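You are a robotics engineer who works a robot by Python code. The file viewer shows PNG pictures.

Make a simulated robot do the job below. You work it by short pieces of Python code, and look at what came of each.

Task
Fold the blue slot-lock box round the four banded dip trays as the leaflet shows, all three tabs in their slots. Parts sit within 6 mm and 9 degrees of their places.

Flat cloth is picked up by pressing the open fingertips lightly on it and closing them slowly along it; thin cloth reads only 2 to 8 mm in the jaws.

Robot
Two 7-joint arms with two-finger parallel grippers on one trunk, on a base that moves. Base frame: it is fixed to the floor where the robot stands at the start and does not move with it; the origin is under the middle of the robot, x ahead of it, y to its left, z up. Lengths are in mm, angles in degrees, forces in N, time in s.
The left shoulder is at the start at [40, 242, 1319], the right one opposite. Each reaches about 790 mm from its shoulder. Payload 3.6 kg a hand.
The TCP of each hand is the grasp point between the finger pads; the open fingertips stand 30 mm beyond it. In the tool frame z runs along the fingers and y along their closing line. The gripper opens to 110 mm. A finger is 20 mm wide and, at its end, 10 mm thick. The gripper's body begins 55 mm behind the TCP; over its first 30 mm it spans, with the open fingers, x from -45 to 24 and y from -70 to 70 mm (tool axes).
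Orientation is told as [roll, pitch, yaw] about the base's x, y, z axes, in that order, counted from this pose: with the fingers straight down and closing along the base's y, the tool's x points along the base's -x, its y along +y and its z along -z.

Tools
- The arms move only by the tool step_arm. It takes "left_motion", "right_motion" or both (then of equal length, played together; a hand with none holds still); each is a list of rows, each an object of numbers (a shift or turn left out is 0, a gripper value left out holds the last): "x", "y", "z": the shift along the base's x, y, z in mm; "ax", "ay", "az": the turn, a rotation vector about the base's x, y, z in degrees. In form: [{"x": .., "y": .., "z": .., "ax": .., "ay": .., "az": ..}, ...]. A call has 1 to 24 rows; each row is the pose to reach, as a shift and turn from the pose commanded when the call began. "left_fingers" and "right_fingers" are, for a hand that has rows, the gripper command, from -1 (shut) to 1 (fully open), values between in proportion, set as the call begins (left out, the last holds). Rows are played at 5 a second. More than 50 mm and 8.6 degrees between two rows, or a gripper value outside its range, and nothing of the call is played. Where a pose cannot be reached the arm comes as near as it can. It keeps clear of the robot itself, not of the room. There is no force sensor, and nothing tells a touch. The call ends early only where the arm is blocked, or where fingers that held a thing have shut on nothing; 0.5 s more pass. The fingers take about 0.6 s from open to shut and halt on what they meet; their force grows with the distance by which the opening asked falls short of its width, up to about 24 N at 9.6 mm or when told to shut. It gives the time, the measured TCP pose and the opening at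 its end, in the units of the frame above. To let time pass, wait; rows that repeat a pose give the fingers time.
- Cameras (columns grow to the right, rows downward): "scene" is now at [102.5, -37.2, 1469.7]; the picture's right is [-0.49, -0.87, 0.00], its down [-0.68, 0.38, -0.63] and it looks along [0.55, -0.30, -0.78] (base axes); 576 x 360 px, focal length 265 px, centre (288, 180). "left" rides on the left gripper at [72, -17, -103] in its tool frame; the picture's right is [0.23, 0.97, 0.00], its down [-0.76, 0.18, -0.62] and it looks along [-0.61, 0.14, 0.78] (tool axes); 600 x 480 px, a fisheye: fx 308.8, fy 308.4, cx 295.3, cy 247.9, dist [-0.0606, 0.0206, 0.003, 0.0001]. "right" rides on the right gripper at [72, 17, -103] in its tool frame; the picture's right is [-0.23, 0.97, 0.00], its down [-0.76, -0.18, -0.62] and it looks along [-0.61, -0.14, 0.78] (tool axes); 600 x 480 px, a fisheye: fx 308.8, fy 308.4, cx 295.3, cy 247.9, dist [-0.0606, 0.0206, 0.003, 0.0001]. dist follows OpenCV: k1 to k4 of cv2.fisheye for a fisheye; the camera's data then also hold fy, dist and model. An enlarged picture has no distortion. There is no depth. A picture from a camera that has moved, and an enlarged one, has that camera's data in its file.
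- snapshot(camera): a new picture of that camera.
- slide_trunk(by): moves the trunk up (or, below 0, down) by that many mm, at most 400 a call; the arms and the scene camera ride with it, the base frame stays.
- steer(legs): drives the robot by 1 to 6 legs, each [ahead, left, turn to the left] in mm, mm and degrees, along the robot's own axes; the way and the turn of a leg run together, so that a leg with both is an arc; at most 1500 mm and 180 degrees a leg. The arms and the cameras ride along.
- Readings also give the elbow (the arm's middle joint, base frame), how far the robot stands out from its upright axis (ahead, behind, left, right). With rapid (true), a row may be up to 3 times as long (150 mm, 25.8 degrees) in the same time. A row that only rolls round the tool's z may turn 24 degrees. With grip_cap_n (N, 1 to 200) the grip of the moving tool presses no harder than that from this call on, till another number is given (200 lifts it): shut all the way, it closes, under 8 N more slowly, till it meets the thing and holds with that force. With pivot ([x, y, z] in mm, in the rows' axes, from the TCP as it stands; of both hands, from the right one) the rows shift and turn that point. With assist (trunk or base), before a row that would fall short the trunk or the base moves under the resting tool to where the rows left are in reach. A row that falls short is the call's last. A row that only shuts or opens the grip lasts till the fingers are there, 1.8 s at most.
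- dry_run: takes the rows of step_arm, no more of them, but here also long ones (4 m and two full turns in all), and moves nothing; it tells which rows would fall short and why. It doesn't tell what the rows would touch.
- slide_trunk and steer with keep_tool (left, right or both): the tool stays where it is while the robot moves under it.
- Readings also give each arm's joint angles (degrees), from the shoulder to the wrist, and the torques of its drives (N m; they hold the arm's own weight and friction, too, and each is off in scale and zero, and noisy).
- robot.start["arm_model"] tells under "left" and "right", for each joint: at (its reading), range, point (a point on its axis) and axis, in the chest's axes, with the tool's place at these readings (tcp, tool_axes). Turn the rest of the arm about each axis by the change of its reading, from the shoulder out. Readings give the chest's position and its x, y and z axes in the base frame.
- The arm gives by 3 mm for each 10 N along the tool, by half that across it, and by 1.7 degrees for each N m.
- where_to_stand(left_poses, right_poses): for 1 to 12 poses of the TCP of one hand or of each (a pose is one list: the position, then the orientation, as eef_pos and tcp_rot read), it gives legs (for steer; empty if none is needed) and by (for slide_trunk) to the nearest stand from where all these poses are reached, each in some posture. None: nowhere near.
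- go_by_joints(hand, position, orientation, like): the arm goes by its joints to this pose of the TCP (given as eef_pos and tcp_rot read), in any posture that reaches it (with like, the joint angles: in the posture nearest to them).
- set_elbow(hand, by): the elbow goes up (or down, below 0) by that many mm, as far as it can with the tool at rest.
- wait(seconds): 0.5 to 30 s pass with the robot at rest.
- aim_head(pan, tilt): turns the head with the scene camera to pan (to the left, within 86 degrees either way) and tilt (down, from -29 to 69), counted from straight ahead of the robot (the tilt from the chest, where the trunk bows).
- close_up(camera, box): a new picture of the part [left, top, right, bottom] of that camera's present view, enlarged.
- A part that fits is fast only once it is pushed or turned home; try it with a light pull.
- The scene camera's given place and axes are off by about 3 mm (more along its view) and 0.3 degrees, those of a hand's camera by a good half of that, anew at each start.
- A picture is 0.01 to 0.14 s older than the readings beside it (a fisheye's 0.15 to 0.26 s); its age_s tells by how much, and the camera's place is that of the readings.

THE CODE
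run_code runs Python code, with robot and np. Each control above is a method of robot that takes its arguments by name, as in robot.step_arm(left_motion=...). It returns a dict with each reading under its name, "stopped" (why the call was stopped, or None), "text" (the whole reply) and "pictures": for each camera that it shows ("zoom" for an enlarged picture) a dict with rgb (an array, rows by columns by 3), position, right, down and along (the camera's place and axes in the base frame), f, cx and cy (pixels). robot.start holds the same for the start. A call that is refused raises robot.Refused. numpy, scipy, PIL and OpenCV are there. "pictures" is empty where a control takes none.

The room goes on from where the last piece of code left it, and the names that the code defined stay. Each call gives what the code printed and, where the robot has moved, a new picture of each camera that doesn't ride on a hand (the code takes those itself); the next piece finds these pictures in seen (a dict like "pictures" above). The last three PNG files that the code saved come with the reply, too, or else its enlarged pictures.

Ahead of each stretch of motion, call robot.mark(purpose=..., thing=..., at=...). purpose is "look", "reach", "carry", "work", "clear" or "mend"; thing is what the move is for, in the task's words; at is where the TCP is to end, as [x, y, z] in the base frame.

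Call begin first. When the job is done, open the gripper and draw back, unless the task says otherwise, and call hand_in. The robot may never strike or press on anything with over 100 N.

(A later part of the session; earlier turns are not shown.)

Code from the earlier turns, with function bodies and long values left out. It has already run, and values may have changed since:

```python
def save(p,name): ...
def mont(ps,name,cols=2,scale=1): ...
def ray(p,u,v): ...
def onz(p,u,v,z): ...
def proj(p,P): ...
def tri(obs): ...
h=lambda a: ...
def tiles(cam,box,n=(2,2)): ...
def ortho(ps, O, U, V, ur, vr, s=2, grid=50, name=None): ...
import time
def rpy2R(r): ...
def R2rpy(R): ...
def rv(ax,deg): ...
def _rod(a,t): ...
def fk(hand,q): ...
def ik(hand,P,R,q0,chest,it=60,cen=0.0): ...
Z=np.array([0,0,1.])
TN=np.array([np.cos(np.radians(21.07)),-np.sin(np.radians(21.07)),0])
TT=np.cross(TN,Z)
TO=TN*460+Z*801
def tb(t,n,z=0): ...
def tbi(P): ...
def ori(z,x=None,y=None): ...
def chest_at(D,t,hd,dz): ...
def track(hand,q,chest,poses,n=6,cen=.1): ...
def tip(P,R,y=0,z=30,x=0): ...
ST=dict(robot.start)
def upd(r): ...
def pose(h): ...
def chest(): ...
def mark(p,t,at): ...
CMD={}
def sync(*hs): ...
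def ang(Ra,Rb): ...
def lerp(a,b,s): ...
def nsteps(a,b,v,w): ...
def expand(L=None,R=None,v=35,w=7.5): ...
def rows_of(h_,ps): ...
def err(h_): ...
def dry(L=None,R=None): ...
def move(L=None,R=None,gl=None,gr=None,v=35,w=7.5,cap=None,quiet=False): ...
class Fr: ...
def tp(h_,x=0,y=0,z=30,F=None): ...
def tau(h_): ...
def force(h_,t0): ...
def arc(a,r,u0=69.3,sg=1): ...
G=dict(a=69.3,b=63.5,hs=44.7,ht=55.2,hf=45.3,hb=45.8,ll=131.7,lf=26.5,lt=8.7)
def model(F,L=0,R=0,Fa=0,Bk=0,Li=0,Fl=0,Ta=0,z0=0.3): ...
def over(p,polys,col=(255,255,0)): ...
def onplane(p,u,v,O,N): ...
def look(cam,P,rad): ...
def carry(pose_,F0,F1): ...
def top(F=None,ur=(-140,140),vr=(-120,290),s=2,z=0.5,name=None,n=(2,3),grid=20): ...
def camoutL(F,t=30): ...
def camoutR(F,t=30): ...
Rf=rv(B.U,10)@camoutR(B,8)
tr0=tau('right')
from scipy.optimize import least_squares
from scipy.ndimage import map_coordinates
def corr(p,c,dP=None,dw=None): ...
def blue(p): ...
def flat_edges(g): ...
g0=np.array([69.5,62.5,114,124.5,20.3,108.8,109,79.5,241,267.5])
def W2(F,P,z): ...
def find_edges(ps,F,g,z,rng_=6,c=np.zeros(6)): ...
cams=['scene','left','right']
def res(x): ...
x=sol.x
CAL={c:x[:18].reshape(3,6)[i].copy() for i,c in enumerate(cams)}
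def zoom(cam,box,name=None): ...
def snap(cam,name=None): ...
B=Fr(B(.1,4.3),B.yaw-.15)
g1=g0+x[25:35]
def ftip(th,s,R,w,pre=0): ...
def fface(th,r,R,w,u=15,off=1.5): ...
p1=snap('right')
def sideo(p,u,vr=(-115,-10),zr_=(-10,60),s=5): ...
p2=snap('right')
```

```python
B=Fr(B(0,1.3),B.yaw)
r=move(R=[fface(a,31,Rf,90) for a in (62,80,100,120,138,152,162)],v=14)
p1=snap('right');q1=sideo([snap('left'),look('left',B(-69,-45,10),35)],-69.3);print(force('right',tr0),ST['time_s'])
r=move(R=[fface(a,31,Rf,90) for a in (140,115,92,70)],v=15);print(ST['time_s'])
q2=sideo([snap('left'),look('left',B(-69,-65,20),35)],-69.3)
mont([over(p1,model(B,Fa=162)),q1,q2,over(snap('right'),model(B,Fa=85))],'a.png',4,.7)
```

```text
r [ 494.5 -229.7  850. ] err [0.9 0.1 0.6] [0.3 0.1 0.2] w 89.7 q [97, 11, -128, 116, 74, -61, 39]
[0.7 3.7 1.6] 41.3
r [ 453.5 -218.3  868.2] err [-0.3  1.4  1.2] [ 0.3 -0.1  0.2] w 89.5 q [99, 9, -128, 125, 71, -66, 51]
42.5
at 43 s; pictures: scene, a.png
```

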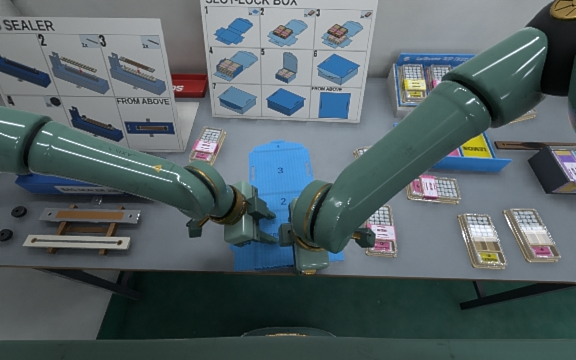

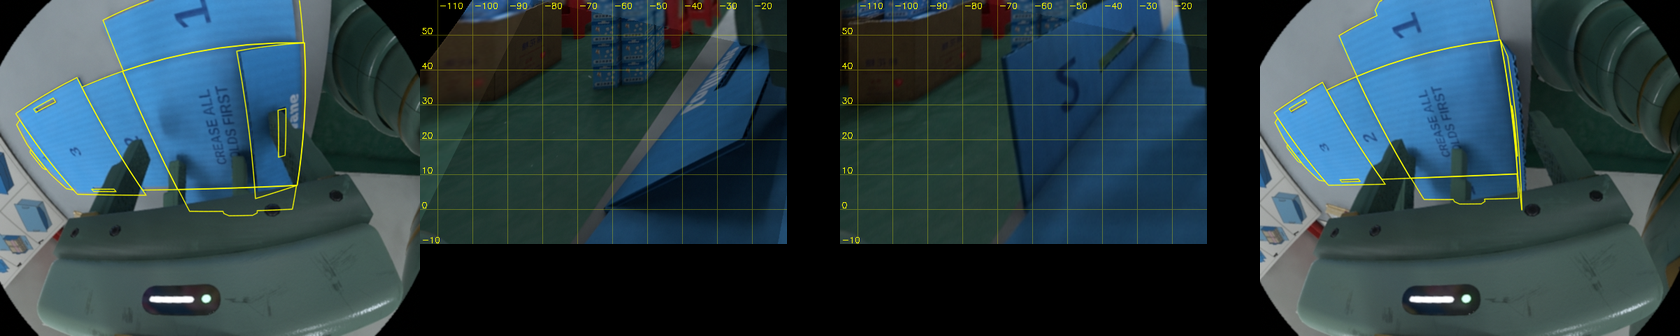

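```python
mont([sideo(p1,69.3,(-80,0),(-10,40),6),q1[50:350,175:525],over(look('right',B(69,-63,20),35),[]),look('left',B(-69,-62,3),12)],'a.png',4,.7)
```

```text
at 43 s; pictures: a.png
```

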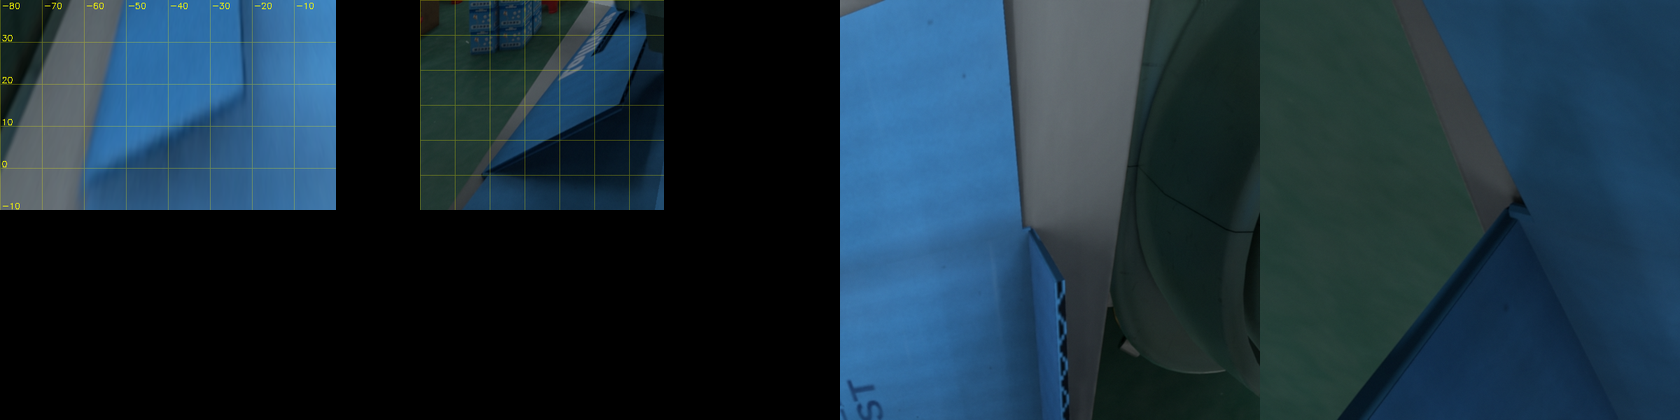

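```python
_move=move
def move(*a,**k):
    r=_move(*a,**k)
    if not k.get('quiet'): time.sleep(.35)
    return r
def fang():
    return sideo([snap('left'),look('left',B(-69,-65,20),45)],-69.3,s=4)
r=move(R=[fface(a,31,Rf,90) for a in (85,105,125,145,160,168,171)],v=14)
q1=fang()
r=move(R=[fface(a,31,Rf,90) for a in (150,120)]+[tip(B(15,-62,33),Rf)],gr=30,v=16)
q2=fang()
def fin(th,r,R,w,u=15):
    t=np.radians(th);return tip(B(u,-62.5-r*np.cos(t),.3+r*np.sin(t)),R,y=-w/2)
r=move(R=[fin(a,35,Rf,30) for a in (90,70,50,32,22)],v=15)
q3=fang()
r=move(R=[fin(a,35,Rf,30) for a in (45,70,92)]+[tip(B(15,-62,31),Rf)],v=16)
q4=fang()
mont([q1,q2,q3,q4],'a.png',4)
```

```text
r [ 496.  -230.4  844.1] err [ 1.1 -0.3 -0.6] [0.1 0.1 0.3] w 89.3 q [97, 10, -128, 115, 73, -60, 39]
r [ 423.2 -212.3  862.3] err [-0.4 -0.1 -1. ] [ 0.2 -0.1  0.4] w 44.2 q [97, 8, -128, 129, 68, -71, 58]
r [ 409.9 -208.6  863.2] err [32.5 -8.1 22.1] [ 0.2 -0.1  0.4] w 30.4 q [96, 7, -129, 131, 67, -73, 62]
r [ 456.5 -219.1  883. ] err [32.9 -6.9 21.7] [0.2 0.  0.3] w 30.4 q [101, 10, -126, 126, 74, -66, 50]
at 49 s; pictures: scene, a.png
```

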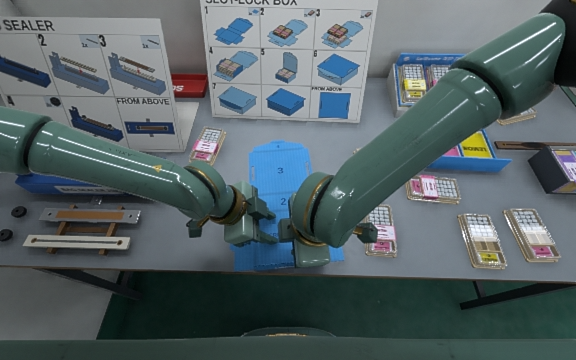

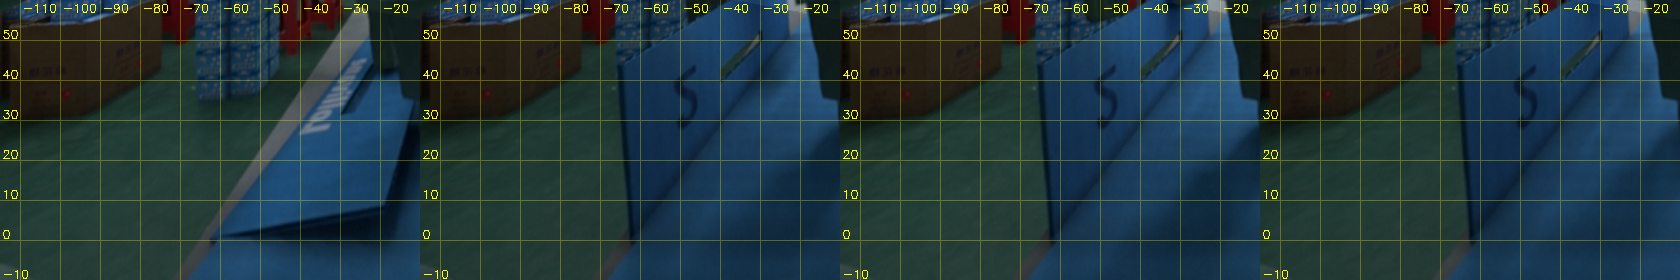

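```python
sync('right')
print(dry(R=[tip(B(15,-62,52),Rf),tip(B(15,-62,33),Rf),fin(60,35,Rf,30),fin(22,35,Rf,30)]))
def move(L=None,R=None,gl=None,gr=None,v=35,w=7.5,cap=None,quiet=False,tol=9):
    E=expand(L,R,v,w);n=len(next(iter(E.values())))
    nc=int(np.ceil(n/24));cs=int(np.ceil(n/nc))
    idx=sorted(set(np.linspace(0,n-1,min(n,24)).round().astype(int)))
    t=robot.dry_run(**{k+'_motion':rows_of(k,[E[k][i] for i in idx]) for k in E})['text']
    if not t.startswith('every row'): raise RuntimeError('dry: '+t)
    for i in range(0,n,cs):
        kw={k+'_motion':rows_of(k,E[k][i:i+cs]) for k in E}
        if i==0:
            if gl is not None: kw['left_fingers']=float(np.clip(gl/55-1,-1,1))
            if gr is not None: kw['right_fingers']=float(np.clip(gr/55-1,-1,1))
            if cap is not None: kw['grip_cap_n']=cap
        r=upd(robot.step_arm(**kw))
        for k in E: CMD[k]=E[k][i:i+cs][-1]
        extra=[l for l in r['text'].split('\n') if l.split(':')[0] not in robot.start]
        if extra: print('NOTE',extra)
        if r['stopped'] or any(np.linalg.norm(err(k)[0])>tol for k in E) or any('short' in l for l in extra):
            print({k:err(k) for k in E});raise RuntimeError('stopped/short: sync needed')
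    if not quiet:
        for k in E: print(k[0],pose(k)[0],'err',*err(k),'w',ST[k+'_gripper_width'],'q',np.round(ST[k+'_joint angles']).astype(int).tolist())
        time.sleep(.35)
    return r
```

```text
right hand would fall short: row 3, 4 (row 3: the arm would meet the robot's body; short by 20.0 mm and 0.0 degrees; the last pose is in reach with the trunk moved by 50.0 mm; with assist the robot looks for a place from which the rows are in reach)
at 49 s; pictures: scene
```

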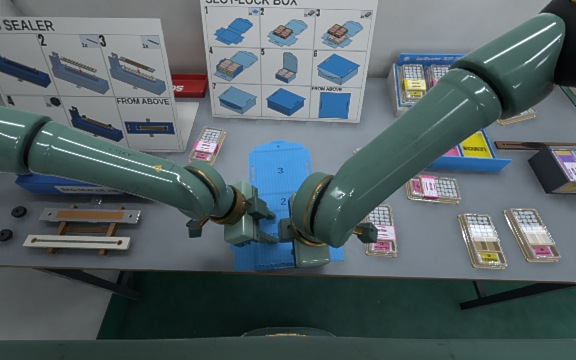

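```python
mark('reach','front wall of the box blank',tip(B(15,-62,33),Rf)[0])
r=upd(robot.steer(legs=[[-65,0,0]],keep_tool='both'));print(ST['robot x, y, heading'],err('left'),err('right'),tp('left',10,23),tp('right'))
sync('right')
move(R=[tip(B(15,-64,53),Rf),tip(B(15,-66,35),Rf)],v=20,quiet=True)
mark('work','ease the front wall open',fin(22,35,Rf,30)[0])
r=move(R=[fin(a,35,Rf,30) for a in (85,68,50,34,22)],v=15)
q3=fang()
r=move(R=[fin(a,35,Rf,30) for a in (45,70,90)]+[tip(B(15,-66,31),Rf)],v=16)
q4=fang()
mont([q3,q4,snap('right')],'a.png',3,.9)
```

```text
[108.9, -75.9, -19.6] (array([ 0.7, -2.2,  2.6]), array([-0.1, -0.1, -0. ])) (array([ 0.4, -0.5, -0.3]), array([-0. , -0.1, -0.1])) [-36.2  40.6  -0. ] [ 13.9 -27.9  52.5]
NOTE ["right joints allow a turn about the tool's z of: [140.0, -230.0]"]
NOTE ["right joints allow a turn about the tool's z of: [130.0, -240.0]"]
r [ 376.2 -200.7  841. ] err [-1.2 -0.2 -0.1] [ 0.1 -0.1  0.3] w 30.5 q [94, 10, -129, 125, 66, -68, 53]
NOTE ["right joints allow a turn about the tool's z of: [140.0, -230.0]"]
r [ 420.1 -212.3  860.6] err [ 0.3 -1.1 -0.7] [ 0.1 -0.   0.3] w 30.4 q [98, 12, -127, 120, 73, -63, 42]
at 55 s; pictures: scene, a.png
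```

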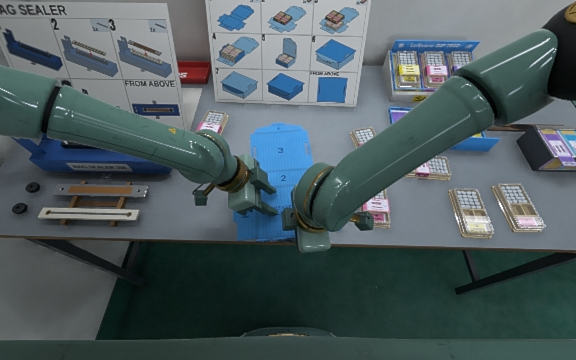

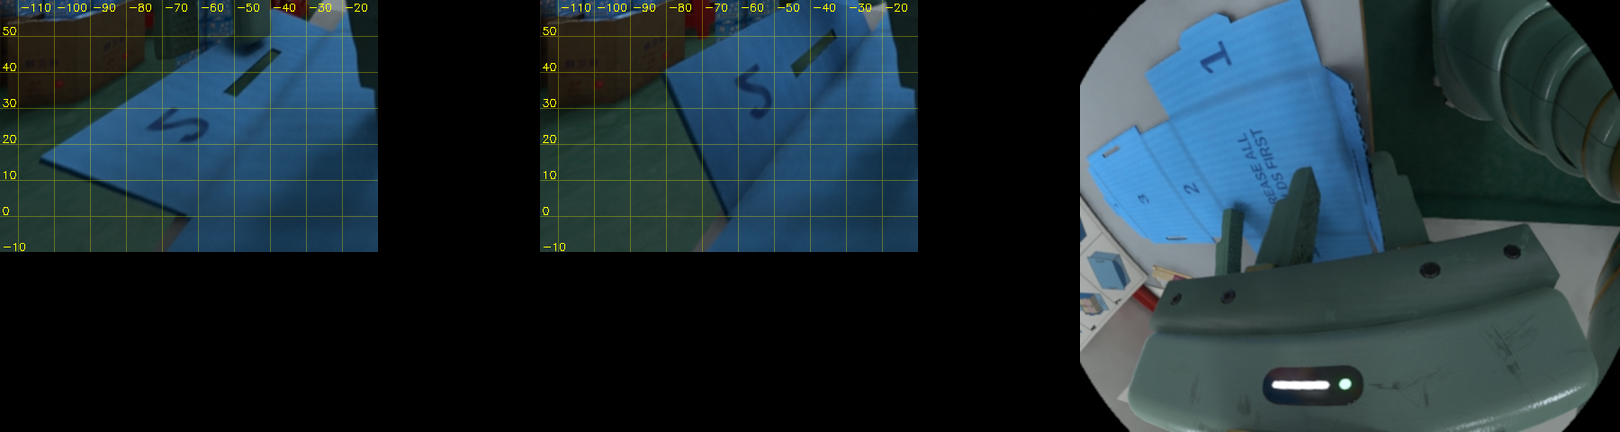

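```python
mont([look('right',B(20,-80,38),22),look('left',B(10,-78,35),35)],'a.png',2,.8);print(tp('right',0,15,15))
```

```text
[ 18.2 -82.8  42.4]
at 55 s; pictures: a.png
```

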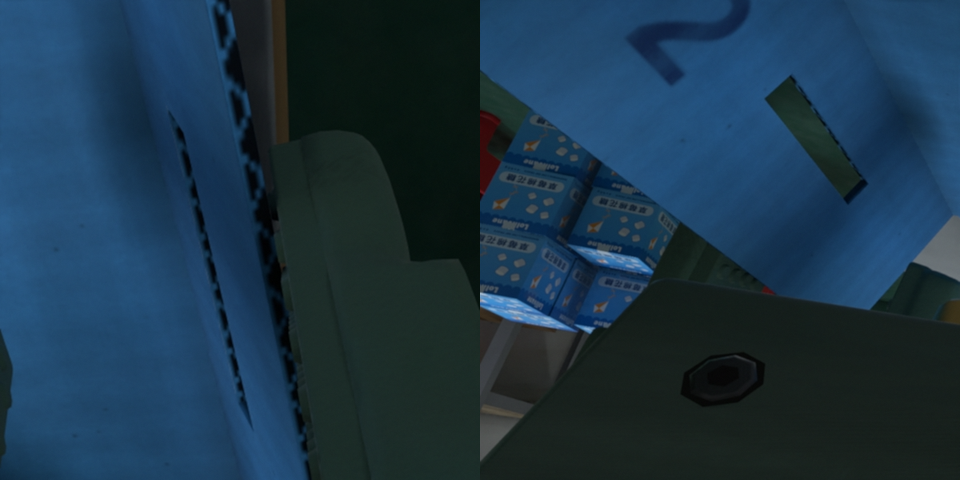

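```python
import inspect
robot.start["right joints allow a turn about the tool's z of"]=None;robot.start["left joints allow a turn about the tool's z of"]=None
r=move(R=CMD['right'],gr=70)
mont([fang()],'a.png',1)
```

```text
r [ 420.6 -211.6  860.9] err [ 0.8 -0.4 -0.4] [0.2 0.  0.3] w 70.2 q [99, 12, -127, 120, 73, -63, 42]
at 55 s; pictures: scene, a.png
```

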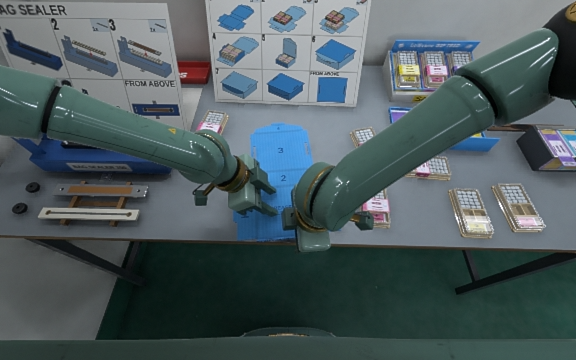

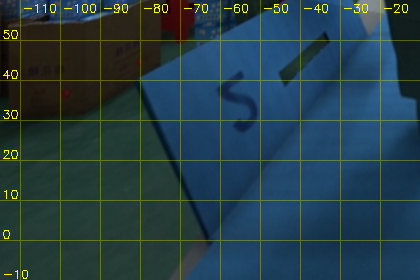

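```python
mark('work','crease the front wall',B(15,-30,45))
def fface(th,r,R,w,u=15,off=1.5):
    t=np.radians(th);E=B(u,-62.5-r*np.cos(t)-off*np.sin(t),.3+r*np.sin(t)-off*np.cos(t));return tip(E,R,y=w/2)
r=move(R=[fface(a,31,Rf,70) for a in (70,95)],v=14);q1=fang()
r=move(R=[fface(a,31,Rf,70) for a in (55,)],v=14);q2=fang()
r=move(R=[fface(a,31,Rf,70) for a in (80,105,128,148,163,173,178)],v=14);q3=fang();print(force('right',tr0))
r=move(R=[fface(a,31,Rf,70) for a in (155,128,100,72)],v=16);q4=fang()
mont([q1,q2,q3,q4],'a.png',4)
```

```text
r [ 458.1 -220.5  869.1] err [0.3 0.2 1.5] [0.2 0.  0.3] w 70.3 q [100, 12, -126, 113, 79, -59, 32]
r [ 437.7 -214.6  861.4] err [-0.5  1.2  0.2] [ 0.2 -0.1  0.3] w 70.2 q [99, 12, -127, 117, 75, -61, 37]
r [ 483.4 -226.4  842.1] err [-3.2  1.6  2.9] [0.4 0.3 0.1] w 70.3 q [97, 11, -127, 105, 80, -55, 24]
[-1.6  6.6 -7.5]
r [ 445.  -217.7  865.2] err [-0.9  0.  -0.5] [ 0.2 -0.1  0.2] w 70.2 q [100, 12, -127, 116, 77, -60, 35]
at 60 s; pictures: scene, a.png
```

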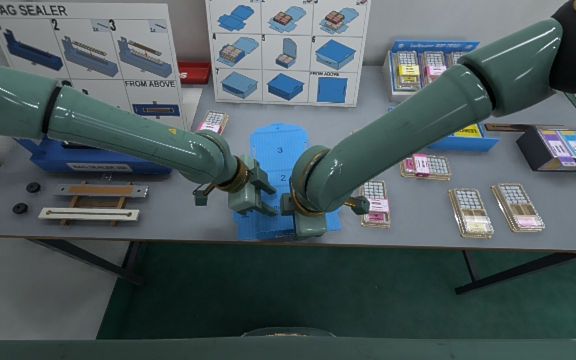

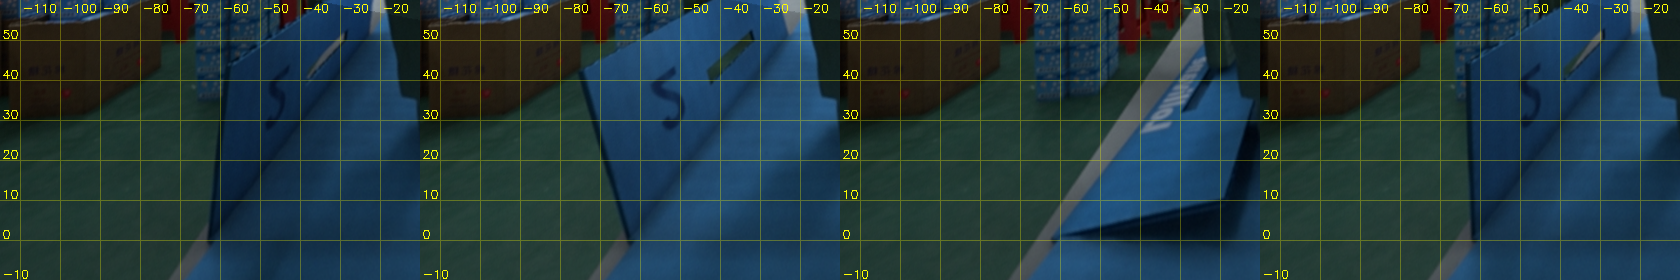

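```python
def fang2():
    z_=look('left',B(-69,-62,22),30);return sideo([z_],-69.3,(-85,-35),(-5,50),7)
q0=fang2()
r=move(R=[fface(a,31,Rf,70) for a in (92,112)],v=14);q1=fang2()
upd(robot.wait(seconds=8))
r=move(R=[fface(a,31,Rf,70) for a in (92,72)],v=14);q2=fang2()
mont([q0,q1,q2],'a.png',3)
```

```text
r [ 464.9 -223.   865.4] err [-1.6 -0.1 -0.5] [ 0.2 -0.1  0.1] w 70.2 q [100, 12, -126, 112, 80, -58, 29]
r [ 445.2 -219.1  865.9] err [-0.7 -1.4  0.2] [ 0.2 -0.1  0.2] w 70.2 q [100, 12, -127, 116, 77, -60, 35]
at 70 s; pictures: scene, a.png
```

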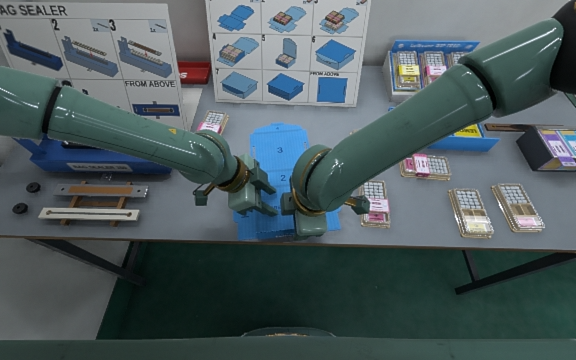

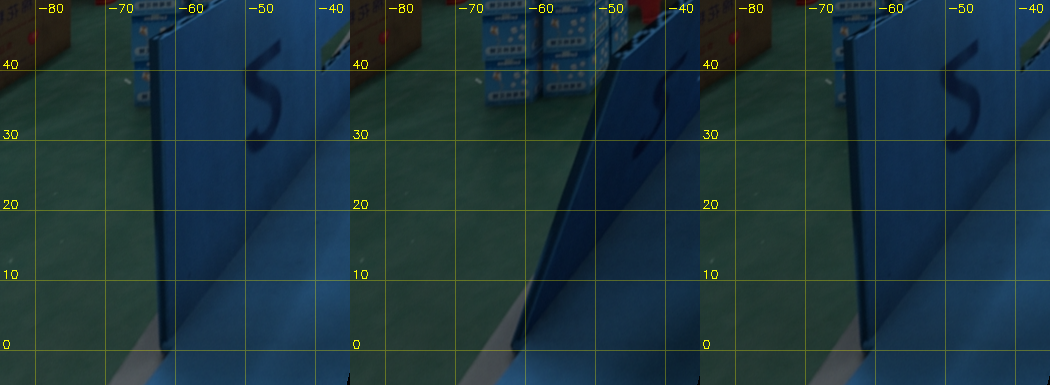

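```python
Rg=camoutR(B,15)
Gp=tip(B(35,-62.7,24),Rg)
mark('reach','front wall of the box blank',Gp[0])
move(R=Gp,v=15,quiet=True)
move(R=Gp,gr=0,cap=24)
B2=Fr(tb(10,42,0),-21.07)
def dflt(F,t): return rv(F.V,t)@ori(-Z,-F.V)
RL35=dflt(B2,-35)
Lt=tip(B2(-130,-57,22),RL35,y=25)
up=(CMD['left'][0]+Z*22,CMD['left'][1])
mark('carry','blue slot-lock box blank to the table edge',carry(Gp,B,B2)[0])
move(L=[up,Lt],R=[None,carry(Gp,B,B2)],gl=50,v=25)
B=B2
top(ur=(-140,140),vr=(-80,280),name='a.png',s=2.2)
```

```text
r [ 421.5 -235.5  854.2] err [-0.7  0.6  0.2] [ 0.  -0.4 -0.1] w 1.1 q [97, 21, -127, 116, 83, -49, 19]
l [459.4 -52.3 864.5] err [ 2.2 -1.2  2.6] [0.  0.1 0.2] w 50.1 q [89, 55, -125, 126, 82, -31, 76]
r [ 389.6 -206.1  853. ] err [-1.4  1.1 -1. ] [ 0.1 -0.  -0.1] w 1.0 q [94, 19, -126, 122, 73, -55, 41]
at 75 s; pictures: scene, a.png
```

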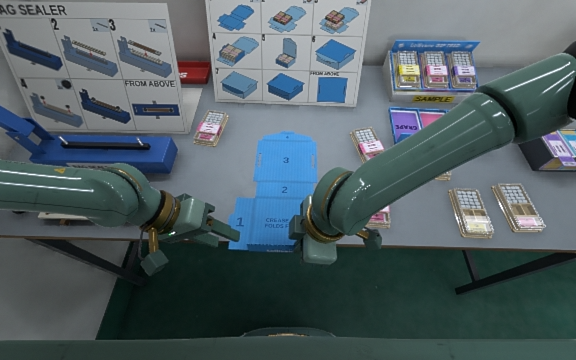

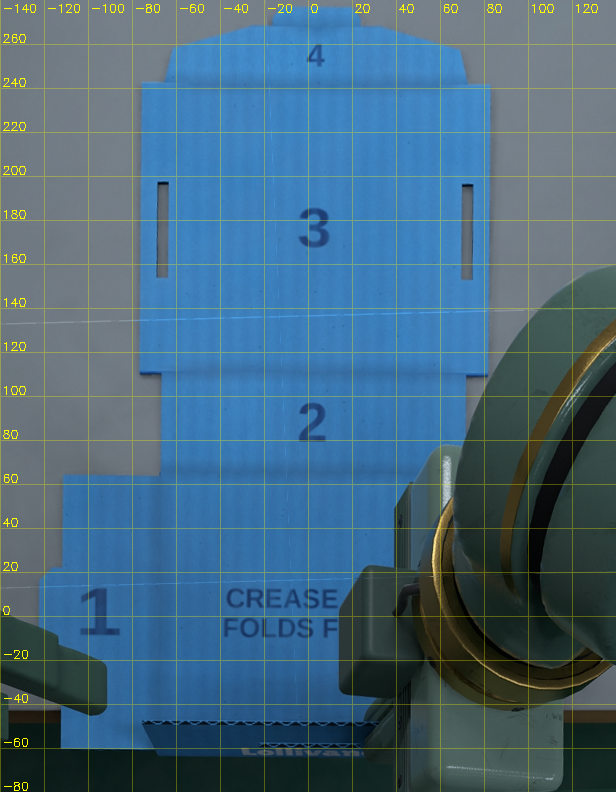

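```python
def fit_flat(F,keep=lambda P:np.ones(len(P),bool),rng_=6):
    p=snap('scene');c=proj(p,[F(u,v,0) for u in (-130,130) for v in (-70,280)])
    ps=tiles('scene',[c[:,0].min(),c[:,1].min(),c[:,0].max(),c[:,1].max()],(2,3))
    ob=find_edges(ps,F,g1,.5,rng_);P,N=flat_edges(g1);i=ob[:,0].astype(int);m=keep(P[i]);ob=ob[m];i=i[m]
    d=ob[:,1:]@np.stack([p['right'],p['down'],p['along']]);X=p['position']+d*((801.5-p['position'][2])/d[:,2])[:,None]
    f=lambda x:((Fr(F(x[0],x[1]),F.yaw+x[2]).inv(X)[:,:2]-P[i])*N[i]).sum(1)
    s=least_squares(f,[0,0,0.],loss='cauchy',f_scale=.7);print('fit',s.x.round(2),len(i),np.median(np.abs(s.fun)).round(2))
    return Fr(F(*s.x[:2]),F.yaw+s.x[2])
B=fit_flat(B,lambda P:P[:,1]>-63)
AH=68.8
def sedge(sg,th,s,tl,v,w=50,slack=1.):
    t=np.radians(th);r=44.7+slack;E=B(sg*(AH+r*np.cos(t)+1.5*np.sin(t)),v,.5+r*np.sin(t)-1.5*np.cos(t));return tip(E,dflt(B,sg*tl),y=-sg*w/2,z=30-s)
def sface(sg,th,r,tl,v,w=50):
    t=np.radians(th);E=B(sg*(AH+r*np.cos(t)+1.5*np.sin(t)),v,.5+r*np.sin(t)-1.5*np.cos(t));return tip(E,dflt(B,sg*tl),y=-sg*w/2)
vL=B.inv(tb(-100,-18))[1];print(vL)
mark('reach','left side wall',sedge(-1,0,15,35,vL)[0])
move(L=[sedge(-1,0,13,35,vL,slack=9),sedge(-1,0,15,35,vL,slack=2)],v=18,quiet=True)
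mark('work','crease the left side wall',sface(-1,124,31,28,vL)[0])
move(L=[sedge(-1,a,15,t,vL) for a,t in [(12,35),(26,34),(42,32)]],v=14)
mont([over(look('scene',B(-40,-10,0),100),model(B,Fa=90,L=42)),over(snap('left'),model(B,Fa=90,L=42))],'a.png',2,.9)
```

```text
fit [ 1.49  1.4  -0.43] 62 0.12
-62.23050225260997
l [447.  -79.2 858.2] err [6.1 5.5 1.3] [ 1.1 -0.8  0. ] w 46.5 q [86, 48, -122, 126, 72, -39, 92]
at 78 s; pictures: scene, a.png
```

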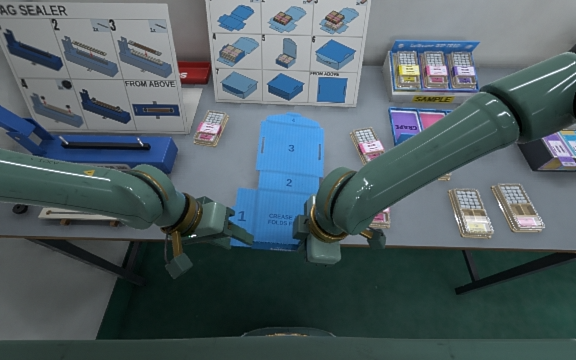

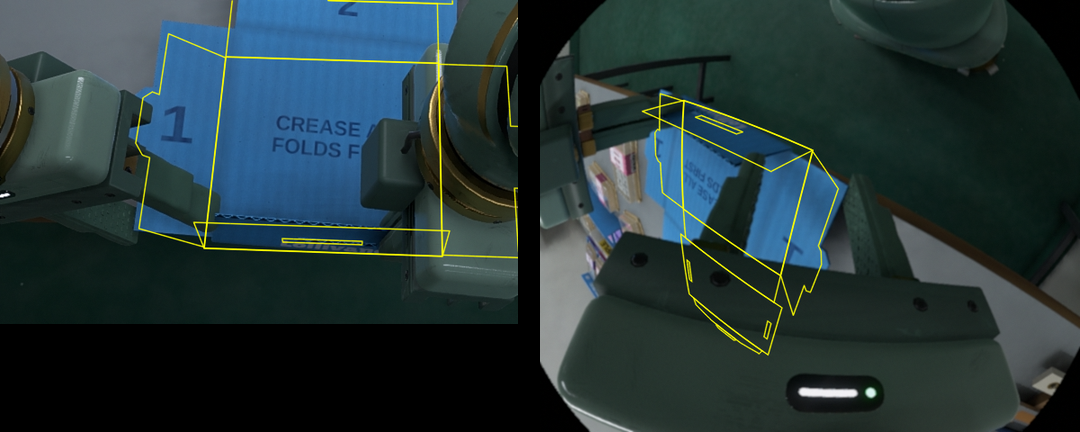

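```python
print(tp('left',0,25),tp('left',0,-25),err('right'),tau('left'))
mont([look('scene',B(-70,-55,20),55),look('left',B(-70,-60,30),45),over(snap('right'),model(B,Fa=90,L=42))],'a.png',3,.9)
```

```text
[-104.   -58.3   18.6] [-61.  -58.5  44.2] (array([-2.5, -6.9, -1.4]), array([-0.8,  0.1, -0.5])) [ 6.97 -6.1   9.72 10.39  0.26  4.05  0.3 ]
at 78 s; pictures: a.png
```

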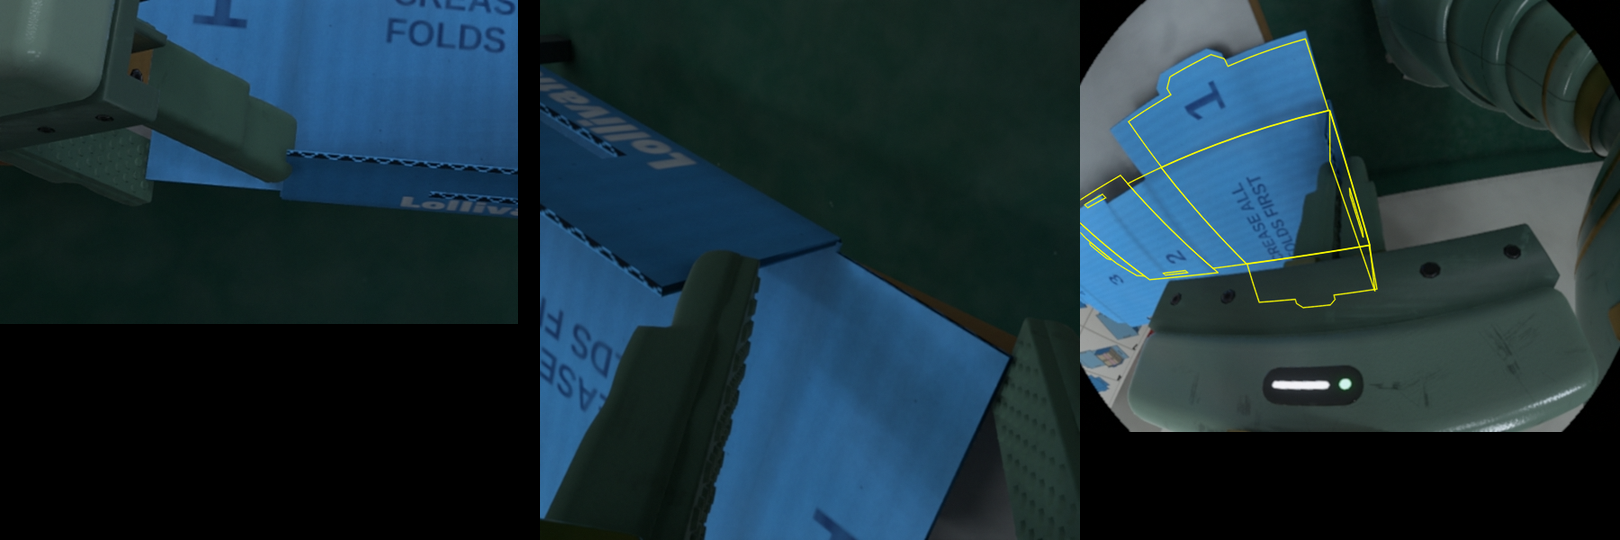

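```python
Lb=tip(B(-128,vL,20),dflt(B,-35),y=-10.3)
mark('mend','left hand clear of the front wall',Lb[0])
move(L=[(CMD['left'][0]-B.U*17,CMD['left'][1]),(CMD['left'][0]-B.U*30-Z*3,CMD['left'][1])],v=15,quiet=True,tol=12)
Rh_=camoutR(B,30)
mark('reach','floor panel of the box blank',tip(B(48,0,0),Rh_,x=10)[0])
move(R=CMD['right'],gr=50,quiet=True)
move(L=[Lb],R=[tip(B(38,-60,58),Rg),tip(B(46,-10,55),camoutR(B,26),x=10),tip(B(48,0,20),Rh_,x=10)],gl=0,v=30)
B=fit_flat(B,lambda P:P[:,1]>-63,9)
mont([over(look('scene',B(0,70,0),190),model(B,Fa=90)),over(snap('left'),model(B,Fa=90)),over(snap('right'),model(B,Fa=90))],'a.png',3,.9)
```

```text
l [465.9 -26.1 842.9] err [ 1.9 -0.2  3.2] [-0.1 -0.2 -0. ] w 0.0 q [85, 59, -124, 123, 86, -30, 64]
r [ 443.  -241.6  852.3] err [-2.7  0.7  0.3] [0.1 0.2 0.1] w 50.1 q [91, 31, -124, 114, 75, -34, 12]
fit [-1.23  0.33 -0.94] 71 0.15
at 82 s; pictures: scene, a.png
```

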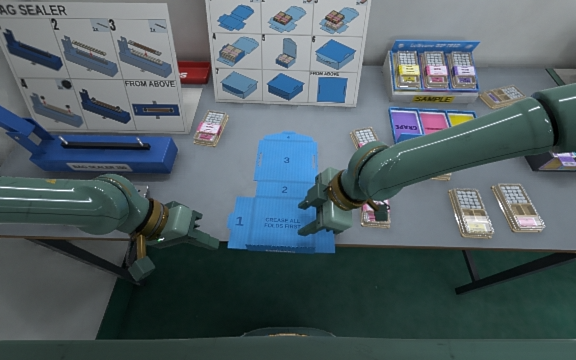

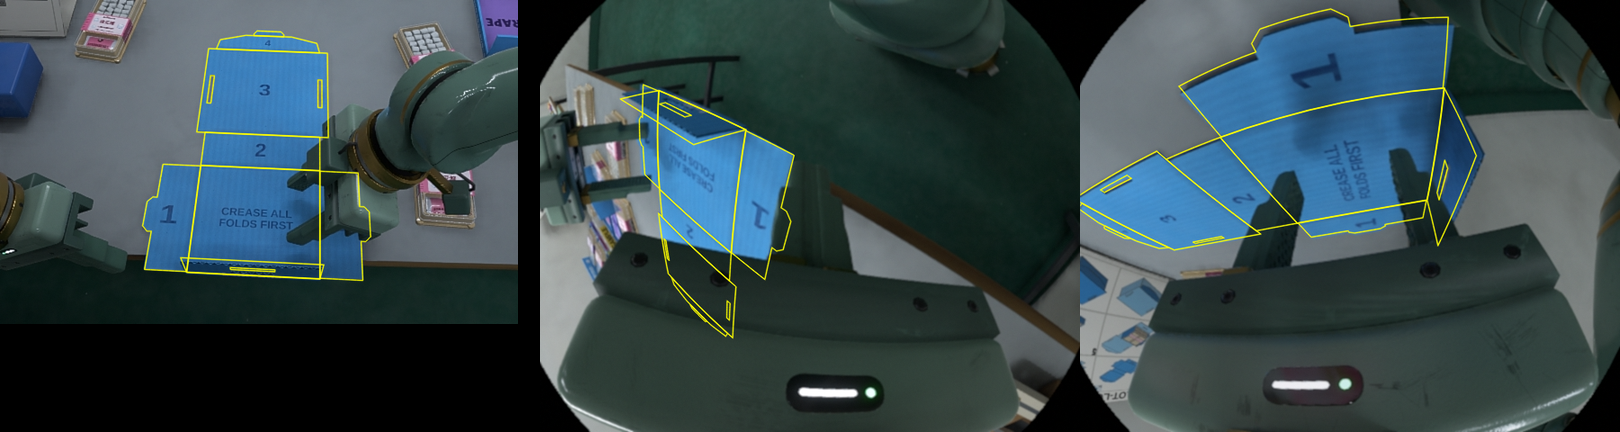

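```python
from matplotlib.path import Path as MPath
```

```text
Traceback (most recent call last):
  File "code43", line 1, in <module>
    from matplotlib.path import Path as MPath
ModuleNotFoundError: No module named 'matplotlib'
at 82 s; pictures: none, as the robot has not moved
```

```python
def boxes(h_,w):
    o={};a=w/2;cy=-17 if h_=='left' else 17;b=max(59,a+16)
    o['f+']=[((-10,a,0),(10,a+10,30)),((-10,a,-55),(10,a+14.5,0))];o['f-']=[((-10,-a-10,0),(10,-a,30)),((-10,-a-14.5,-55),(10,-a,0))]
    o['body']=[((-24,-b,-100),(24,b,-55)),((-45,-25,-95),(-24,25,-55)),((-42,-42,-225),(42,42,-100))];o['cam']=[((52,cy-26,-138),(103,cy+26,-88))]
    return o
def sd(pts,ps,bx):
    q=(pts-ps[0])@ps[1];m=1e9
    for lo,hi in bx:
        lo=np.array(lo);hi=np.array(hi);d=np.abs(q-(lo+hi)/2)-(hi-lo)/2
        m=min(m,(np.linalg.norm(np.maximum(d,0),axis=1)+np.minimum(d.max(1),0)).min())
    return m
def bpts(ps,bx,n=5):
    o=[]
    for lo,hi in bx:
        g=np.stack(np.meshgrid(*[np.linspace(l,h2,n) for l,h2 in zip(lo,hi)]),-1).reshape(-1,3);o.append(g)
    return np.vstack(o)@ps[1].T+ps[0]
PN=['base','L','R','F',None,'B','lid',None,None,'flap','tab']
def ppts(polys):
    o={}
    for nm,poly in zip(PN,polys):
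        if nm:
            poly=np.array(poly);e=np.vstack([np.linspace(poly[i],poly[(i+1)%len(poly)],max(2,int(np.linalg.norm(poly[i]-poly[(i+1)%len(poly)])/3))) for i in range(len(poly))]);c=poly.mean(0)
            o[nm]=np.vstack([c+(e-c)*s for s in np.linspace(.05,1,14)])
    return o
OBST={}
def blk(t0,t1,n0,n1,z1): 
    g=np.stack(np.meshgrid(np.arange(t0,t1+1,10),np.arange(n0,n1+1,10),np.linspace(0,z1,4)),-1).reshape(-1,3);return TO+g@np.stack([TT,TN,Z])
OBST['sealer']=blk(-620,-276,170,260,75);OBST['parts']=blk(-560,-320,45,160,25);OBST['grape']=blk(290,550,255,420,65)
OBST['A']=blk(186,256,34,160,23);OBST['Bt']=blk(186,280,195,328,23);OBST['C']=blk(298,424,175,245,23);OBST['D']=blk(-250,-175,270,400,23)
g=np.stack(np.meshgrid(np.arange(-650,216,12),np.linspace(0,1,25)),-1).reshape(-1,2);OBST['leaflet']=np.array([tb(t,414+s*138,s*272) for t,s in g])
def check(L=None,R=None,wl=None,wr=None,mod=None,thr=6):
    E=expand(L,R,8,6);n=len(next(iter(E.values())));W={'left':ST['left_gripper_width'] if wl is None else wl,'right':ST['right_gripper_width'] if wr is None else wr};best={}
    PP=None if mod is None or callable(mod) else ppts(mod)
    def rec(k,d,i):
        if d<best.get(k,(1e9,))[0]: best[k]=(round(float(d),1),round((i+1)/n,2))
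    for i in range(n):
        ps={k:(E[k][i] if k in E else CMD[k]) for k in W};pp=ppts(mod((i+1)/n)) if callable(mod) else (PP or {})
        for k in E:
            o='left' if k=='right' else 'right';op=np.vstack([bpts(ps[o],b,6) for b in boxes(o,W[o]).values()])
            for nm,bx in boxes(k,W[k]).items():
                for t,pts in {**pp,**OBST,'hand':op}.items(): rec((k[0],nm,t),sd(pts,ps[k],bx)-(10 if t in OBST or t=='hand' else 0)*0,i)
                q=tbi(bpts(ps[k],bx,4));dz=q[:,2]+1;dn=-q[:,1];rec((k[0],nm,'table'),(np.hypot(np.maximum(dz,0),np.maximum(dn,0))+np.minimum(np.maximum(dz,dn),0)).min(),i)
    print('; '.join('%s.%s-%s %.1f@%.2f'%(*k,*v) for k,v in best.items() if v[0]<(thr if k[2] in PN+['table'] else 18)) or 'clear')
vL=B.inv(tb(-100,-18))[1];print(vL)
Rh_=camoutR(B,30);W_=-20.6
La=[sedge(-1,0,12,35,vL,W_,slack=10),sedge(-1,0,15,35,vL,W_,slack=2)];Ra=[tip(B(48,0,3),Rh_,x=10),tip(B(48,0,-2),Rh_,x=10)]
Lb=[sedge(-1,a,15,t,vL,W_) for a,t in [(12,35),(26,35),(42,34),(52,33)]]
Lc=[sedge(-1,60,14,31,vL+12,W_,0)]+[sface(-1,a,29,30,v,W_+2) for a,v in [(72,-42),(88,-38),(106,-36),(122,-36)]]
m=model(B,Fa=87);m[1]=m[2]
check(La+Lb+Lc,Ra,mod=m)
```

```text
-64.36445675555684
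r.f+-base -0.2@1.00; r.f+-table -1.0@0.28; r.f--base -0.2@1.00; r.f--table -1.0@0.28
at 82 s; pictures: none, as the robot has not moved
```

```python
vL=-63
La=[sedge(-1,0,12,35,vL,W_,slack=10),sedge(-1,0,15,35,vL,W_,slack=2)]
Lb=[sedge(-1,a,15,t,vL,W_) for a,t in [(12,35),(26,35),(42,34),(52,33)]]
mark('reach','left side wall',La[-1][0])
move(La,Ra,v=[18,8],quiet=True)
mark('work','crease the left side wall',Lc[-1][0])
move(Lb,v=14);print(err('right'))
mont([over(snap('left'),model(B,Fa=87,L=50)),over(snap('right'),model(B,Fa=87,L=50))],'a.png',2,.8)
```

```text
l [452.9 -62.9 847.6] err [ 0.9 -2.5  4. ] [ 0.1 -0.1 -0.1] w 0.0 q [83, 52, -120, 124, 78, -36, 80]
(array([-1. ,  1.1,  3.2]), array([ 0.1, -0.2, -0.3]))
at 84 s; pictures: scene, a.png
```

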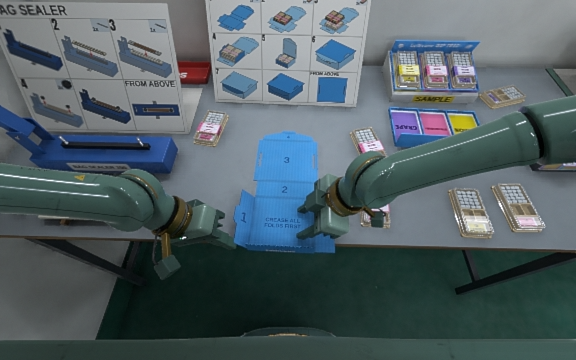

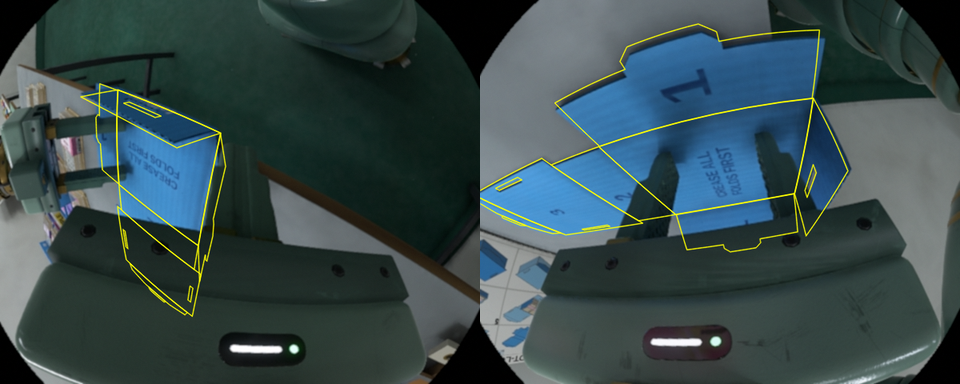

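```python
def trim(h_,g=.7): CMD[h_]=(CMD[h_][0]+g*(pose(h_)[0]-CMD[h_][0]),CMD[h_][1])
CMD['left']=(CMD['left'][0]+[1.5,-1.3,3.2],CMD['left'][1])
move(Lc,v=14)
def fronto(cam,sg,v=-62.3): 
    return ortho([snap(cam),look(cam,B(sg*75,v,20),50)],B(0,v,0),B.U,Z,(-120,-30) if sg<0 else (30,120),(-10,60),4,10)
q1=fronto('left',-1)
move([sface(-1,95,30,30,-36,W_),tip(B(-108,-36,34),dflt(B,-30),y=-10)],v=18)
q2=fronto('left',-1)
mont([q1,q2,over(look('scene',B(-70,0,20),70),model(B,Fa=87,L=58))],'a.png',3,.9)
```

```text
l [ 462.1 -105.8  848.8] err [-0.7 -0.7  0.6] [ 0.1 -0.6 -0.2] w 0.0 q [85, 43, -119, 120, 78, -40, 89]
l [482.7 -56.1 856.3] err [-0.7 -0.8  0.3] [-0.1 -0.4 -0.3] w 0.0 q [88, 52, -121, 121, 87, -38, 74]
at 87 s; pictures: scene, a.png
```

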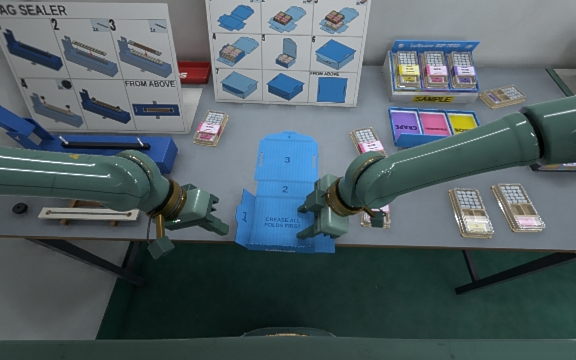

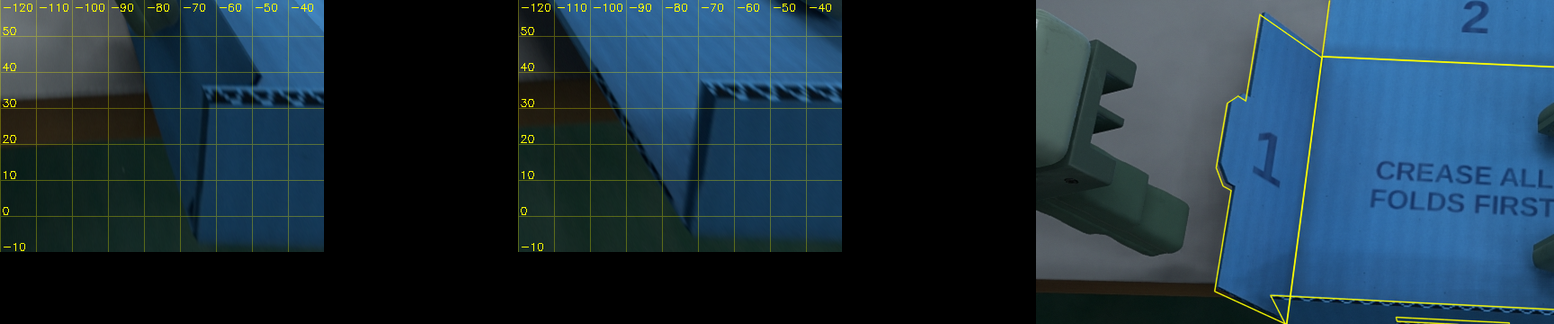

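```python
vR=B.inv(tb(120,-16))[1];print(vR)
Rl_=dflt(B,-24)
L1=[tip(B(-105,-34,60),dflt(B,-29),y=10),tip(B(-55,-30,55),Rl_,y=10),tip(B(-42,-28,14),Rl_,y=10)]
R1=[tip(B(58,0,24),Rh_,x=10),lerp(tip(B(58,0,24),Rh_,x=10),tip(B(134,vR,26),dflt(B,35),y=10),.6),tip(B(134,vR,22),dflt(B,35),y=10)]
L2=[tip(B(-42,-28,2),Rl_,y=10),tip(B(-42,-28,-3),Rl_,y=10)]
R2=[sedge(1,0,12,35,vR,W_,slack=10),sedge(1,3,15,35,vR,W_,slack=2)]
R3=[sedge(1,a,15,t,vR,W_) for a,t in [(14,35),(27,35),(42,34),(52,33)]]
R4=[sedge(1,60,14,31,vR+12,W_,0)]+[sface(1,a,29,30,v,W_+2) for a,v in [(72,-42),(88,-38),(106,-36),(121,-36)]]
m=model(B,Fa=87,L=61,R=5)
check(L1,R1,mod=m,wr=30);m[2]=m[1]
check(L1+L2,R1+R2+R3+R4,mod=m,wr=0)
```

```text
-57.10326692391928
r.f+-base 2.1@0.04; r.f+-table 3.3@0.04; r.f--base 2.1@0.04; r.f--table 3.3@0.04
l.f+-base -1.8@0.64; l.f+-table -2.0@0.64; l.f--base 0.9@0.64; l.f--table 2.1@1.00; r.f+-base 2.1@0.02; r.f+-table 3.3@0.02; r.f--base 2.1@0.02; r.f--table 3.3@0.02; r.body-A 17.0@0.64
at 87 s; pictures: none, as the robot has not moved
```

```python
mark('reach','right side wall',R2[-1][0])
move(L1,R1,gr=0,v=35)
B=fit_flat(B,lambda P:P[:,1]>63)
move(L2,R2,v=[14,8],quiet=True)
mark('work','crease the right side wall',R4[-1][0])
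move(R=R3,v=14);print(err('left'))
mont([over(look('scene',B(20,0,10),110),model(B,Fa=87,L=61,R=52)),over(snap('right'),model(B,Fa=87,L=61,R=52))],'a.png',2,.8)
```

```text
l [ 457.5 -138.8  846.9] err [-0.2 -0.5  0.4] [-0.  -0.1 -0.1] w 0.0 q [87, 33, -119, 117, 78, -47, 101]
r [ 349.9 -316.4  842.6] err [-2.8 -0.2  0.8] [-0.  -0.  -0.1] w 0.3 q [76, 59, -115, 127, 71, -34, 84]
fit [ 0.28  1.34 -0.32] 47 0.05
r [ 368.  -275.4  845. ] err [-1.7 -0.3  1.4] [-0.3 -0.2  0.1] w 0.3 q [72, 51, -110, 126, 65, -44, 99]
(array([-0.2, -0.8,  3.5]), array([-0.1,  0.1, -0.1]))
at 93 s; pictures: scene, a.png
```

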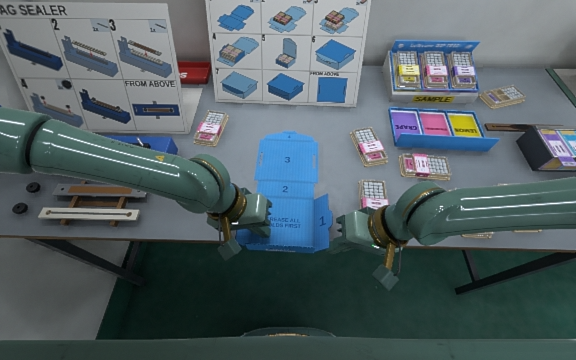

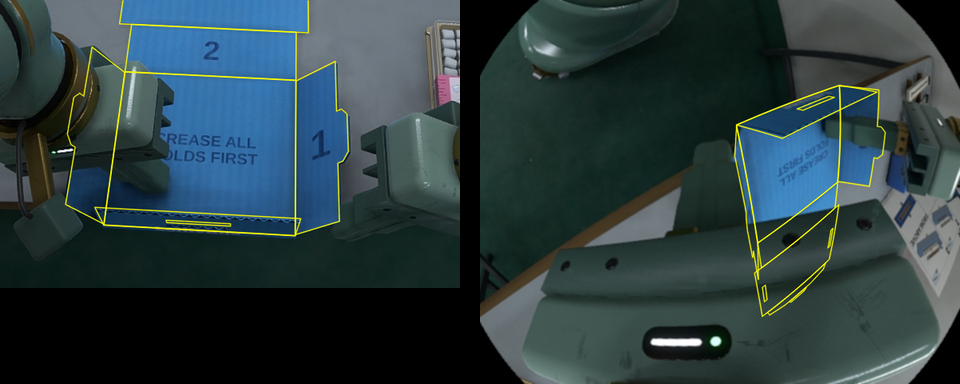

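```python
R4=[sedge(1,60,14,31,vR+12,W_,0)]+[sface(1,a,29,30,v,W_+2) for a,v in [(72,-42),(88,-38),(106,-36),(121,-36)]]
move(R=R4,v=14,quiet=True)
move(R=[sface(1,95,30,30,-36,W_),tip(B(100,-36,36),dflt(B,30),y=10)],v=18)
z_=look('scene',B(70,0,20),70)
def wallfit(p,sg,A0,F=None):
    F=F or B;best=[]
    for A in np.arange(A0-15,A0+15,.5):
        t=np.radians(A);vs=np.r_[np.linspace(-58,-25,8),np.linspace(25,58,8)]
        def smp(d):
            q=proj(p,[F(sg*(AH+44.7*np.cos(t)+1.5*np.sin(t)+d),v,.5+44.7*np.sin(t)-1.5*np.cos(t)) for v in vs]);return map_coordinates(blue(p),[q[:,1],q[:,0]],order=1).mean()
        best.append((smp(-.8)-smp(.8),A))
    return max(best)
print(wallfit(z_,1,60))
mont([over(z_,model(B,Fa=87,L=61,R=60)),over(snap('right'),model(B,Fa=87,L=61,R=60))],'a.png',2,.8)
```

```text
r [ 384.6 -291.   858.4] err [-1.9  0.6  0.4] [0.  0.1 0.1] w 0.3 q [78, 51, -111, 125, 73, -46, 96]
(np.float32(41.897194), np.float64(61.0))
at 95 s; pictures: scene, a.png
```

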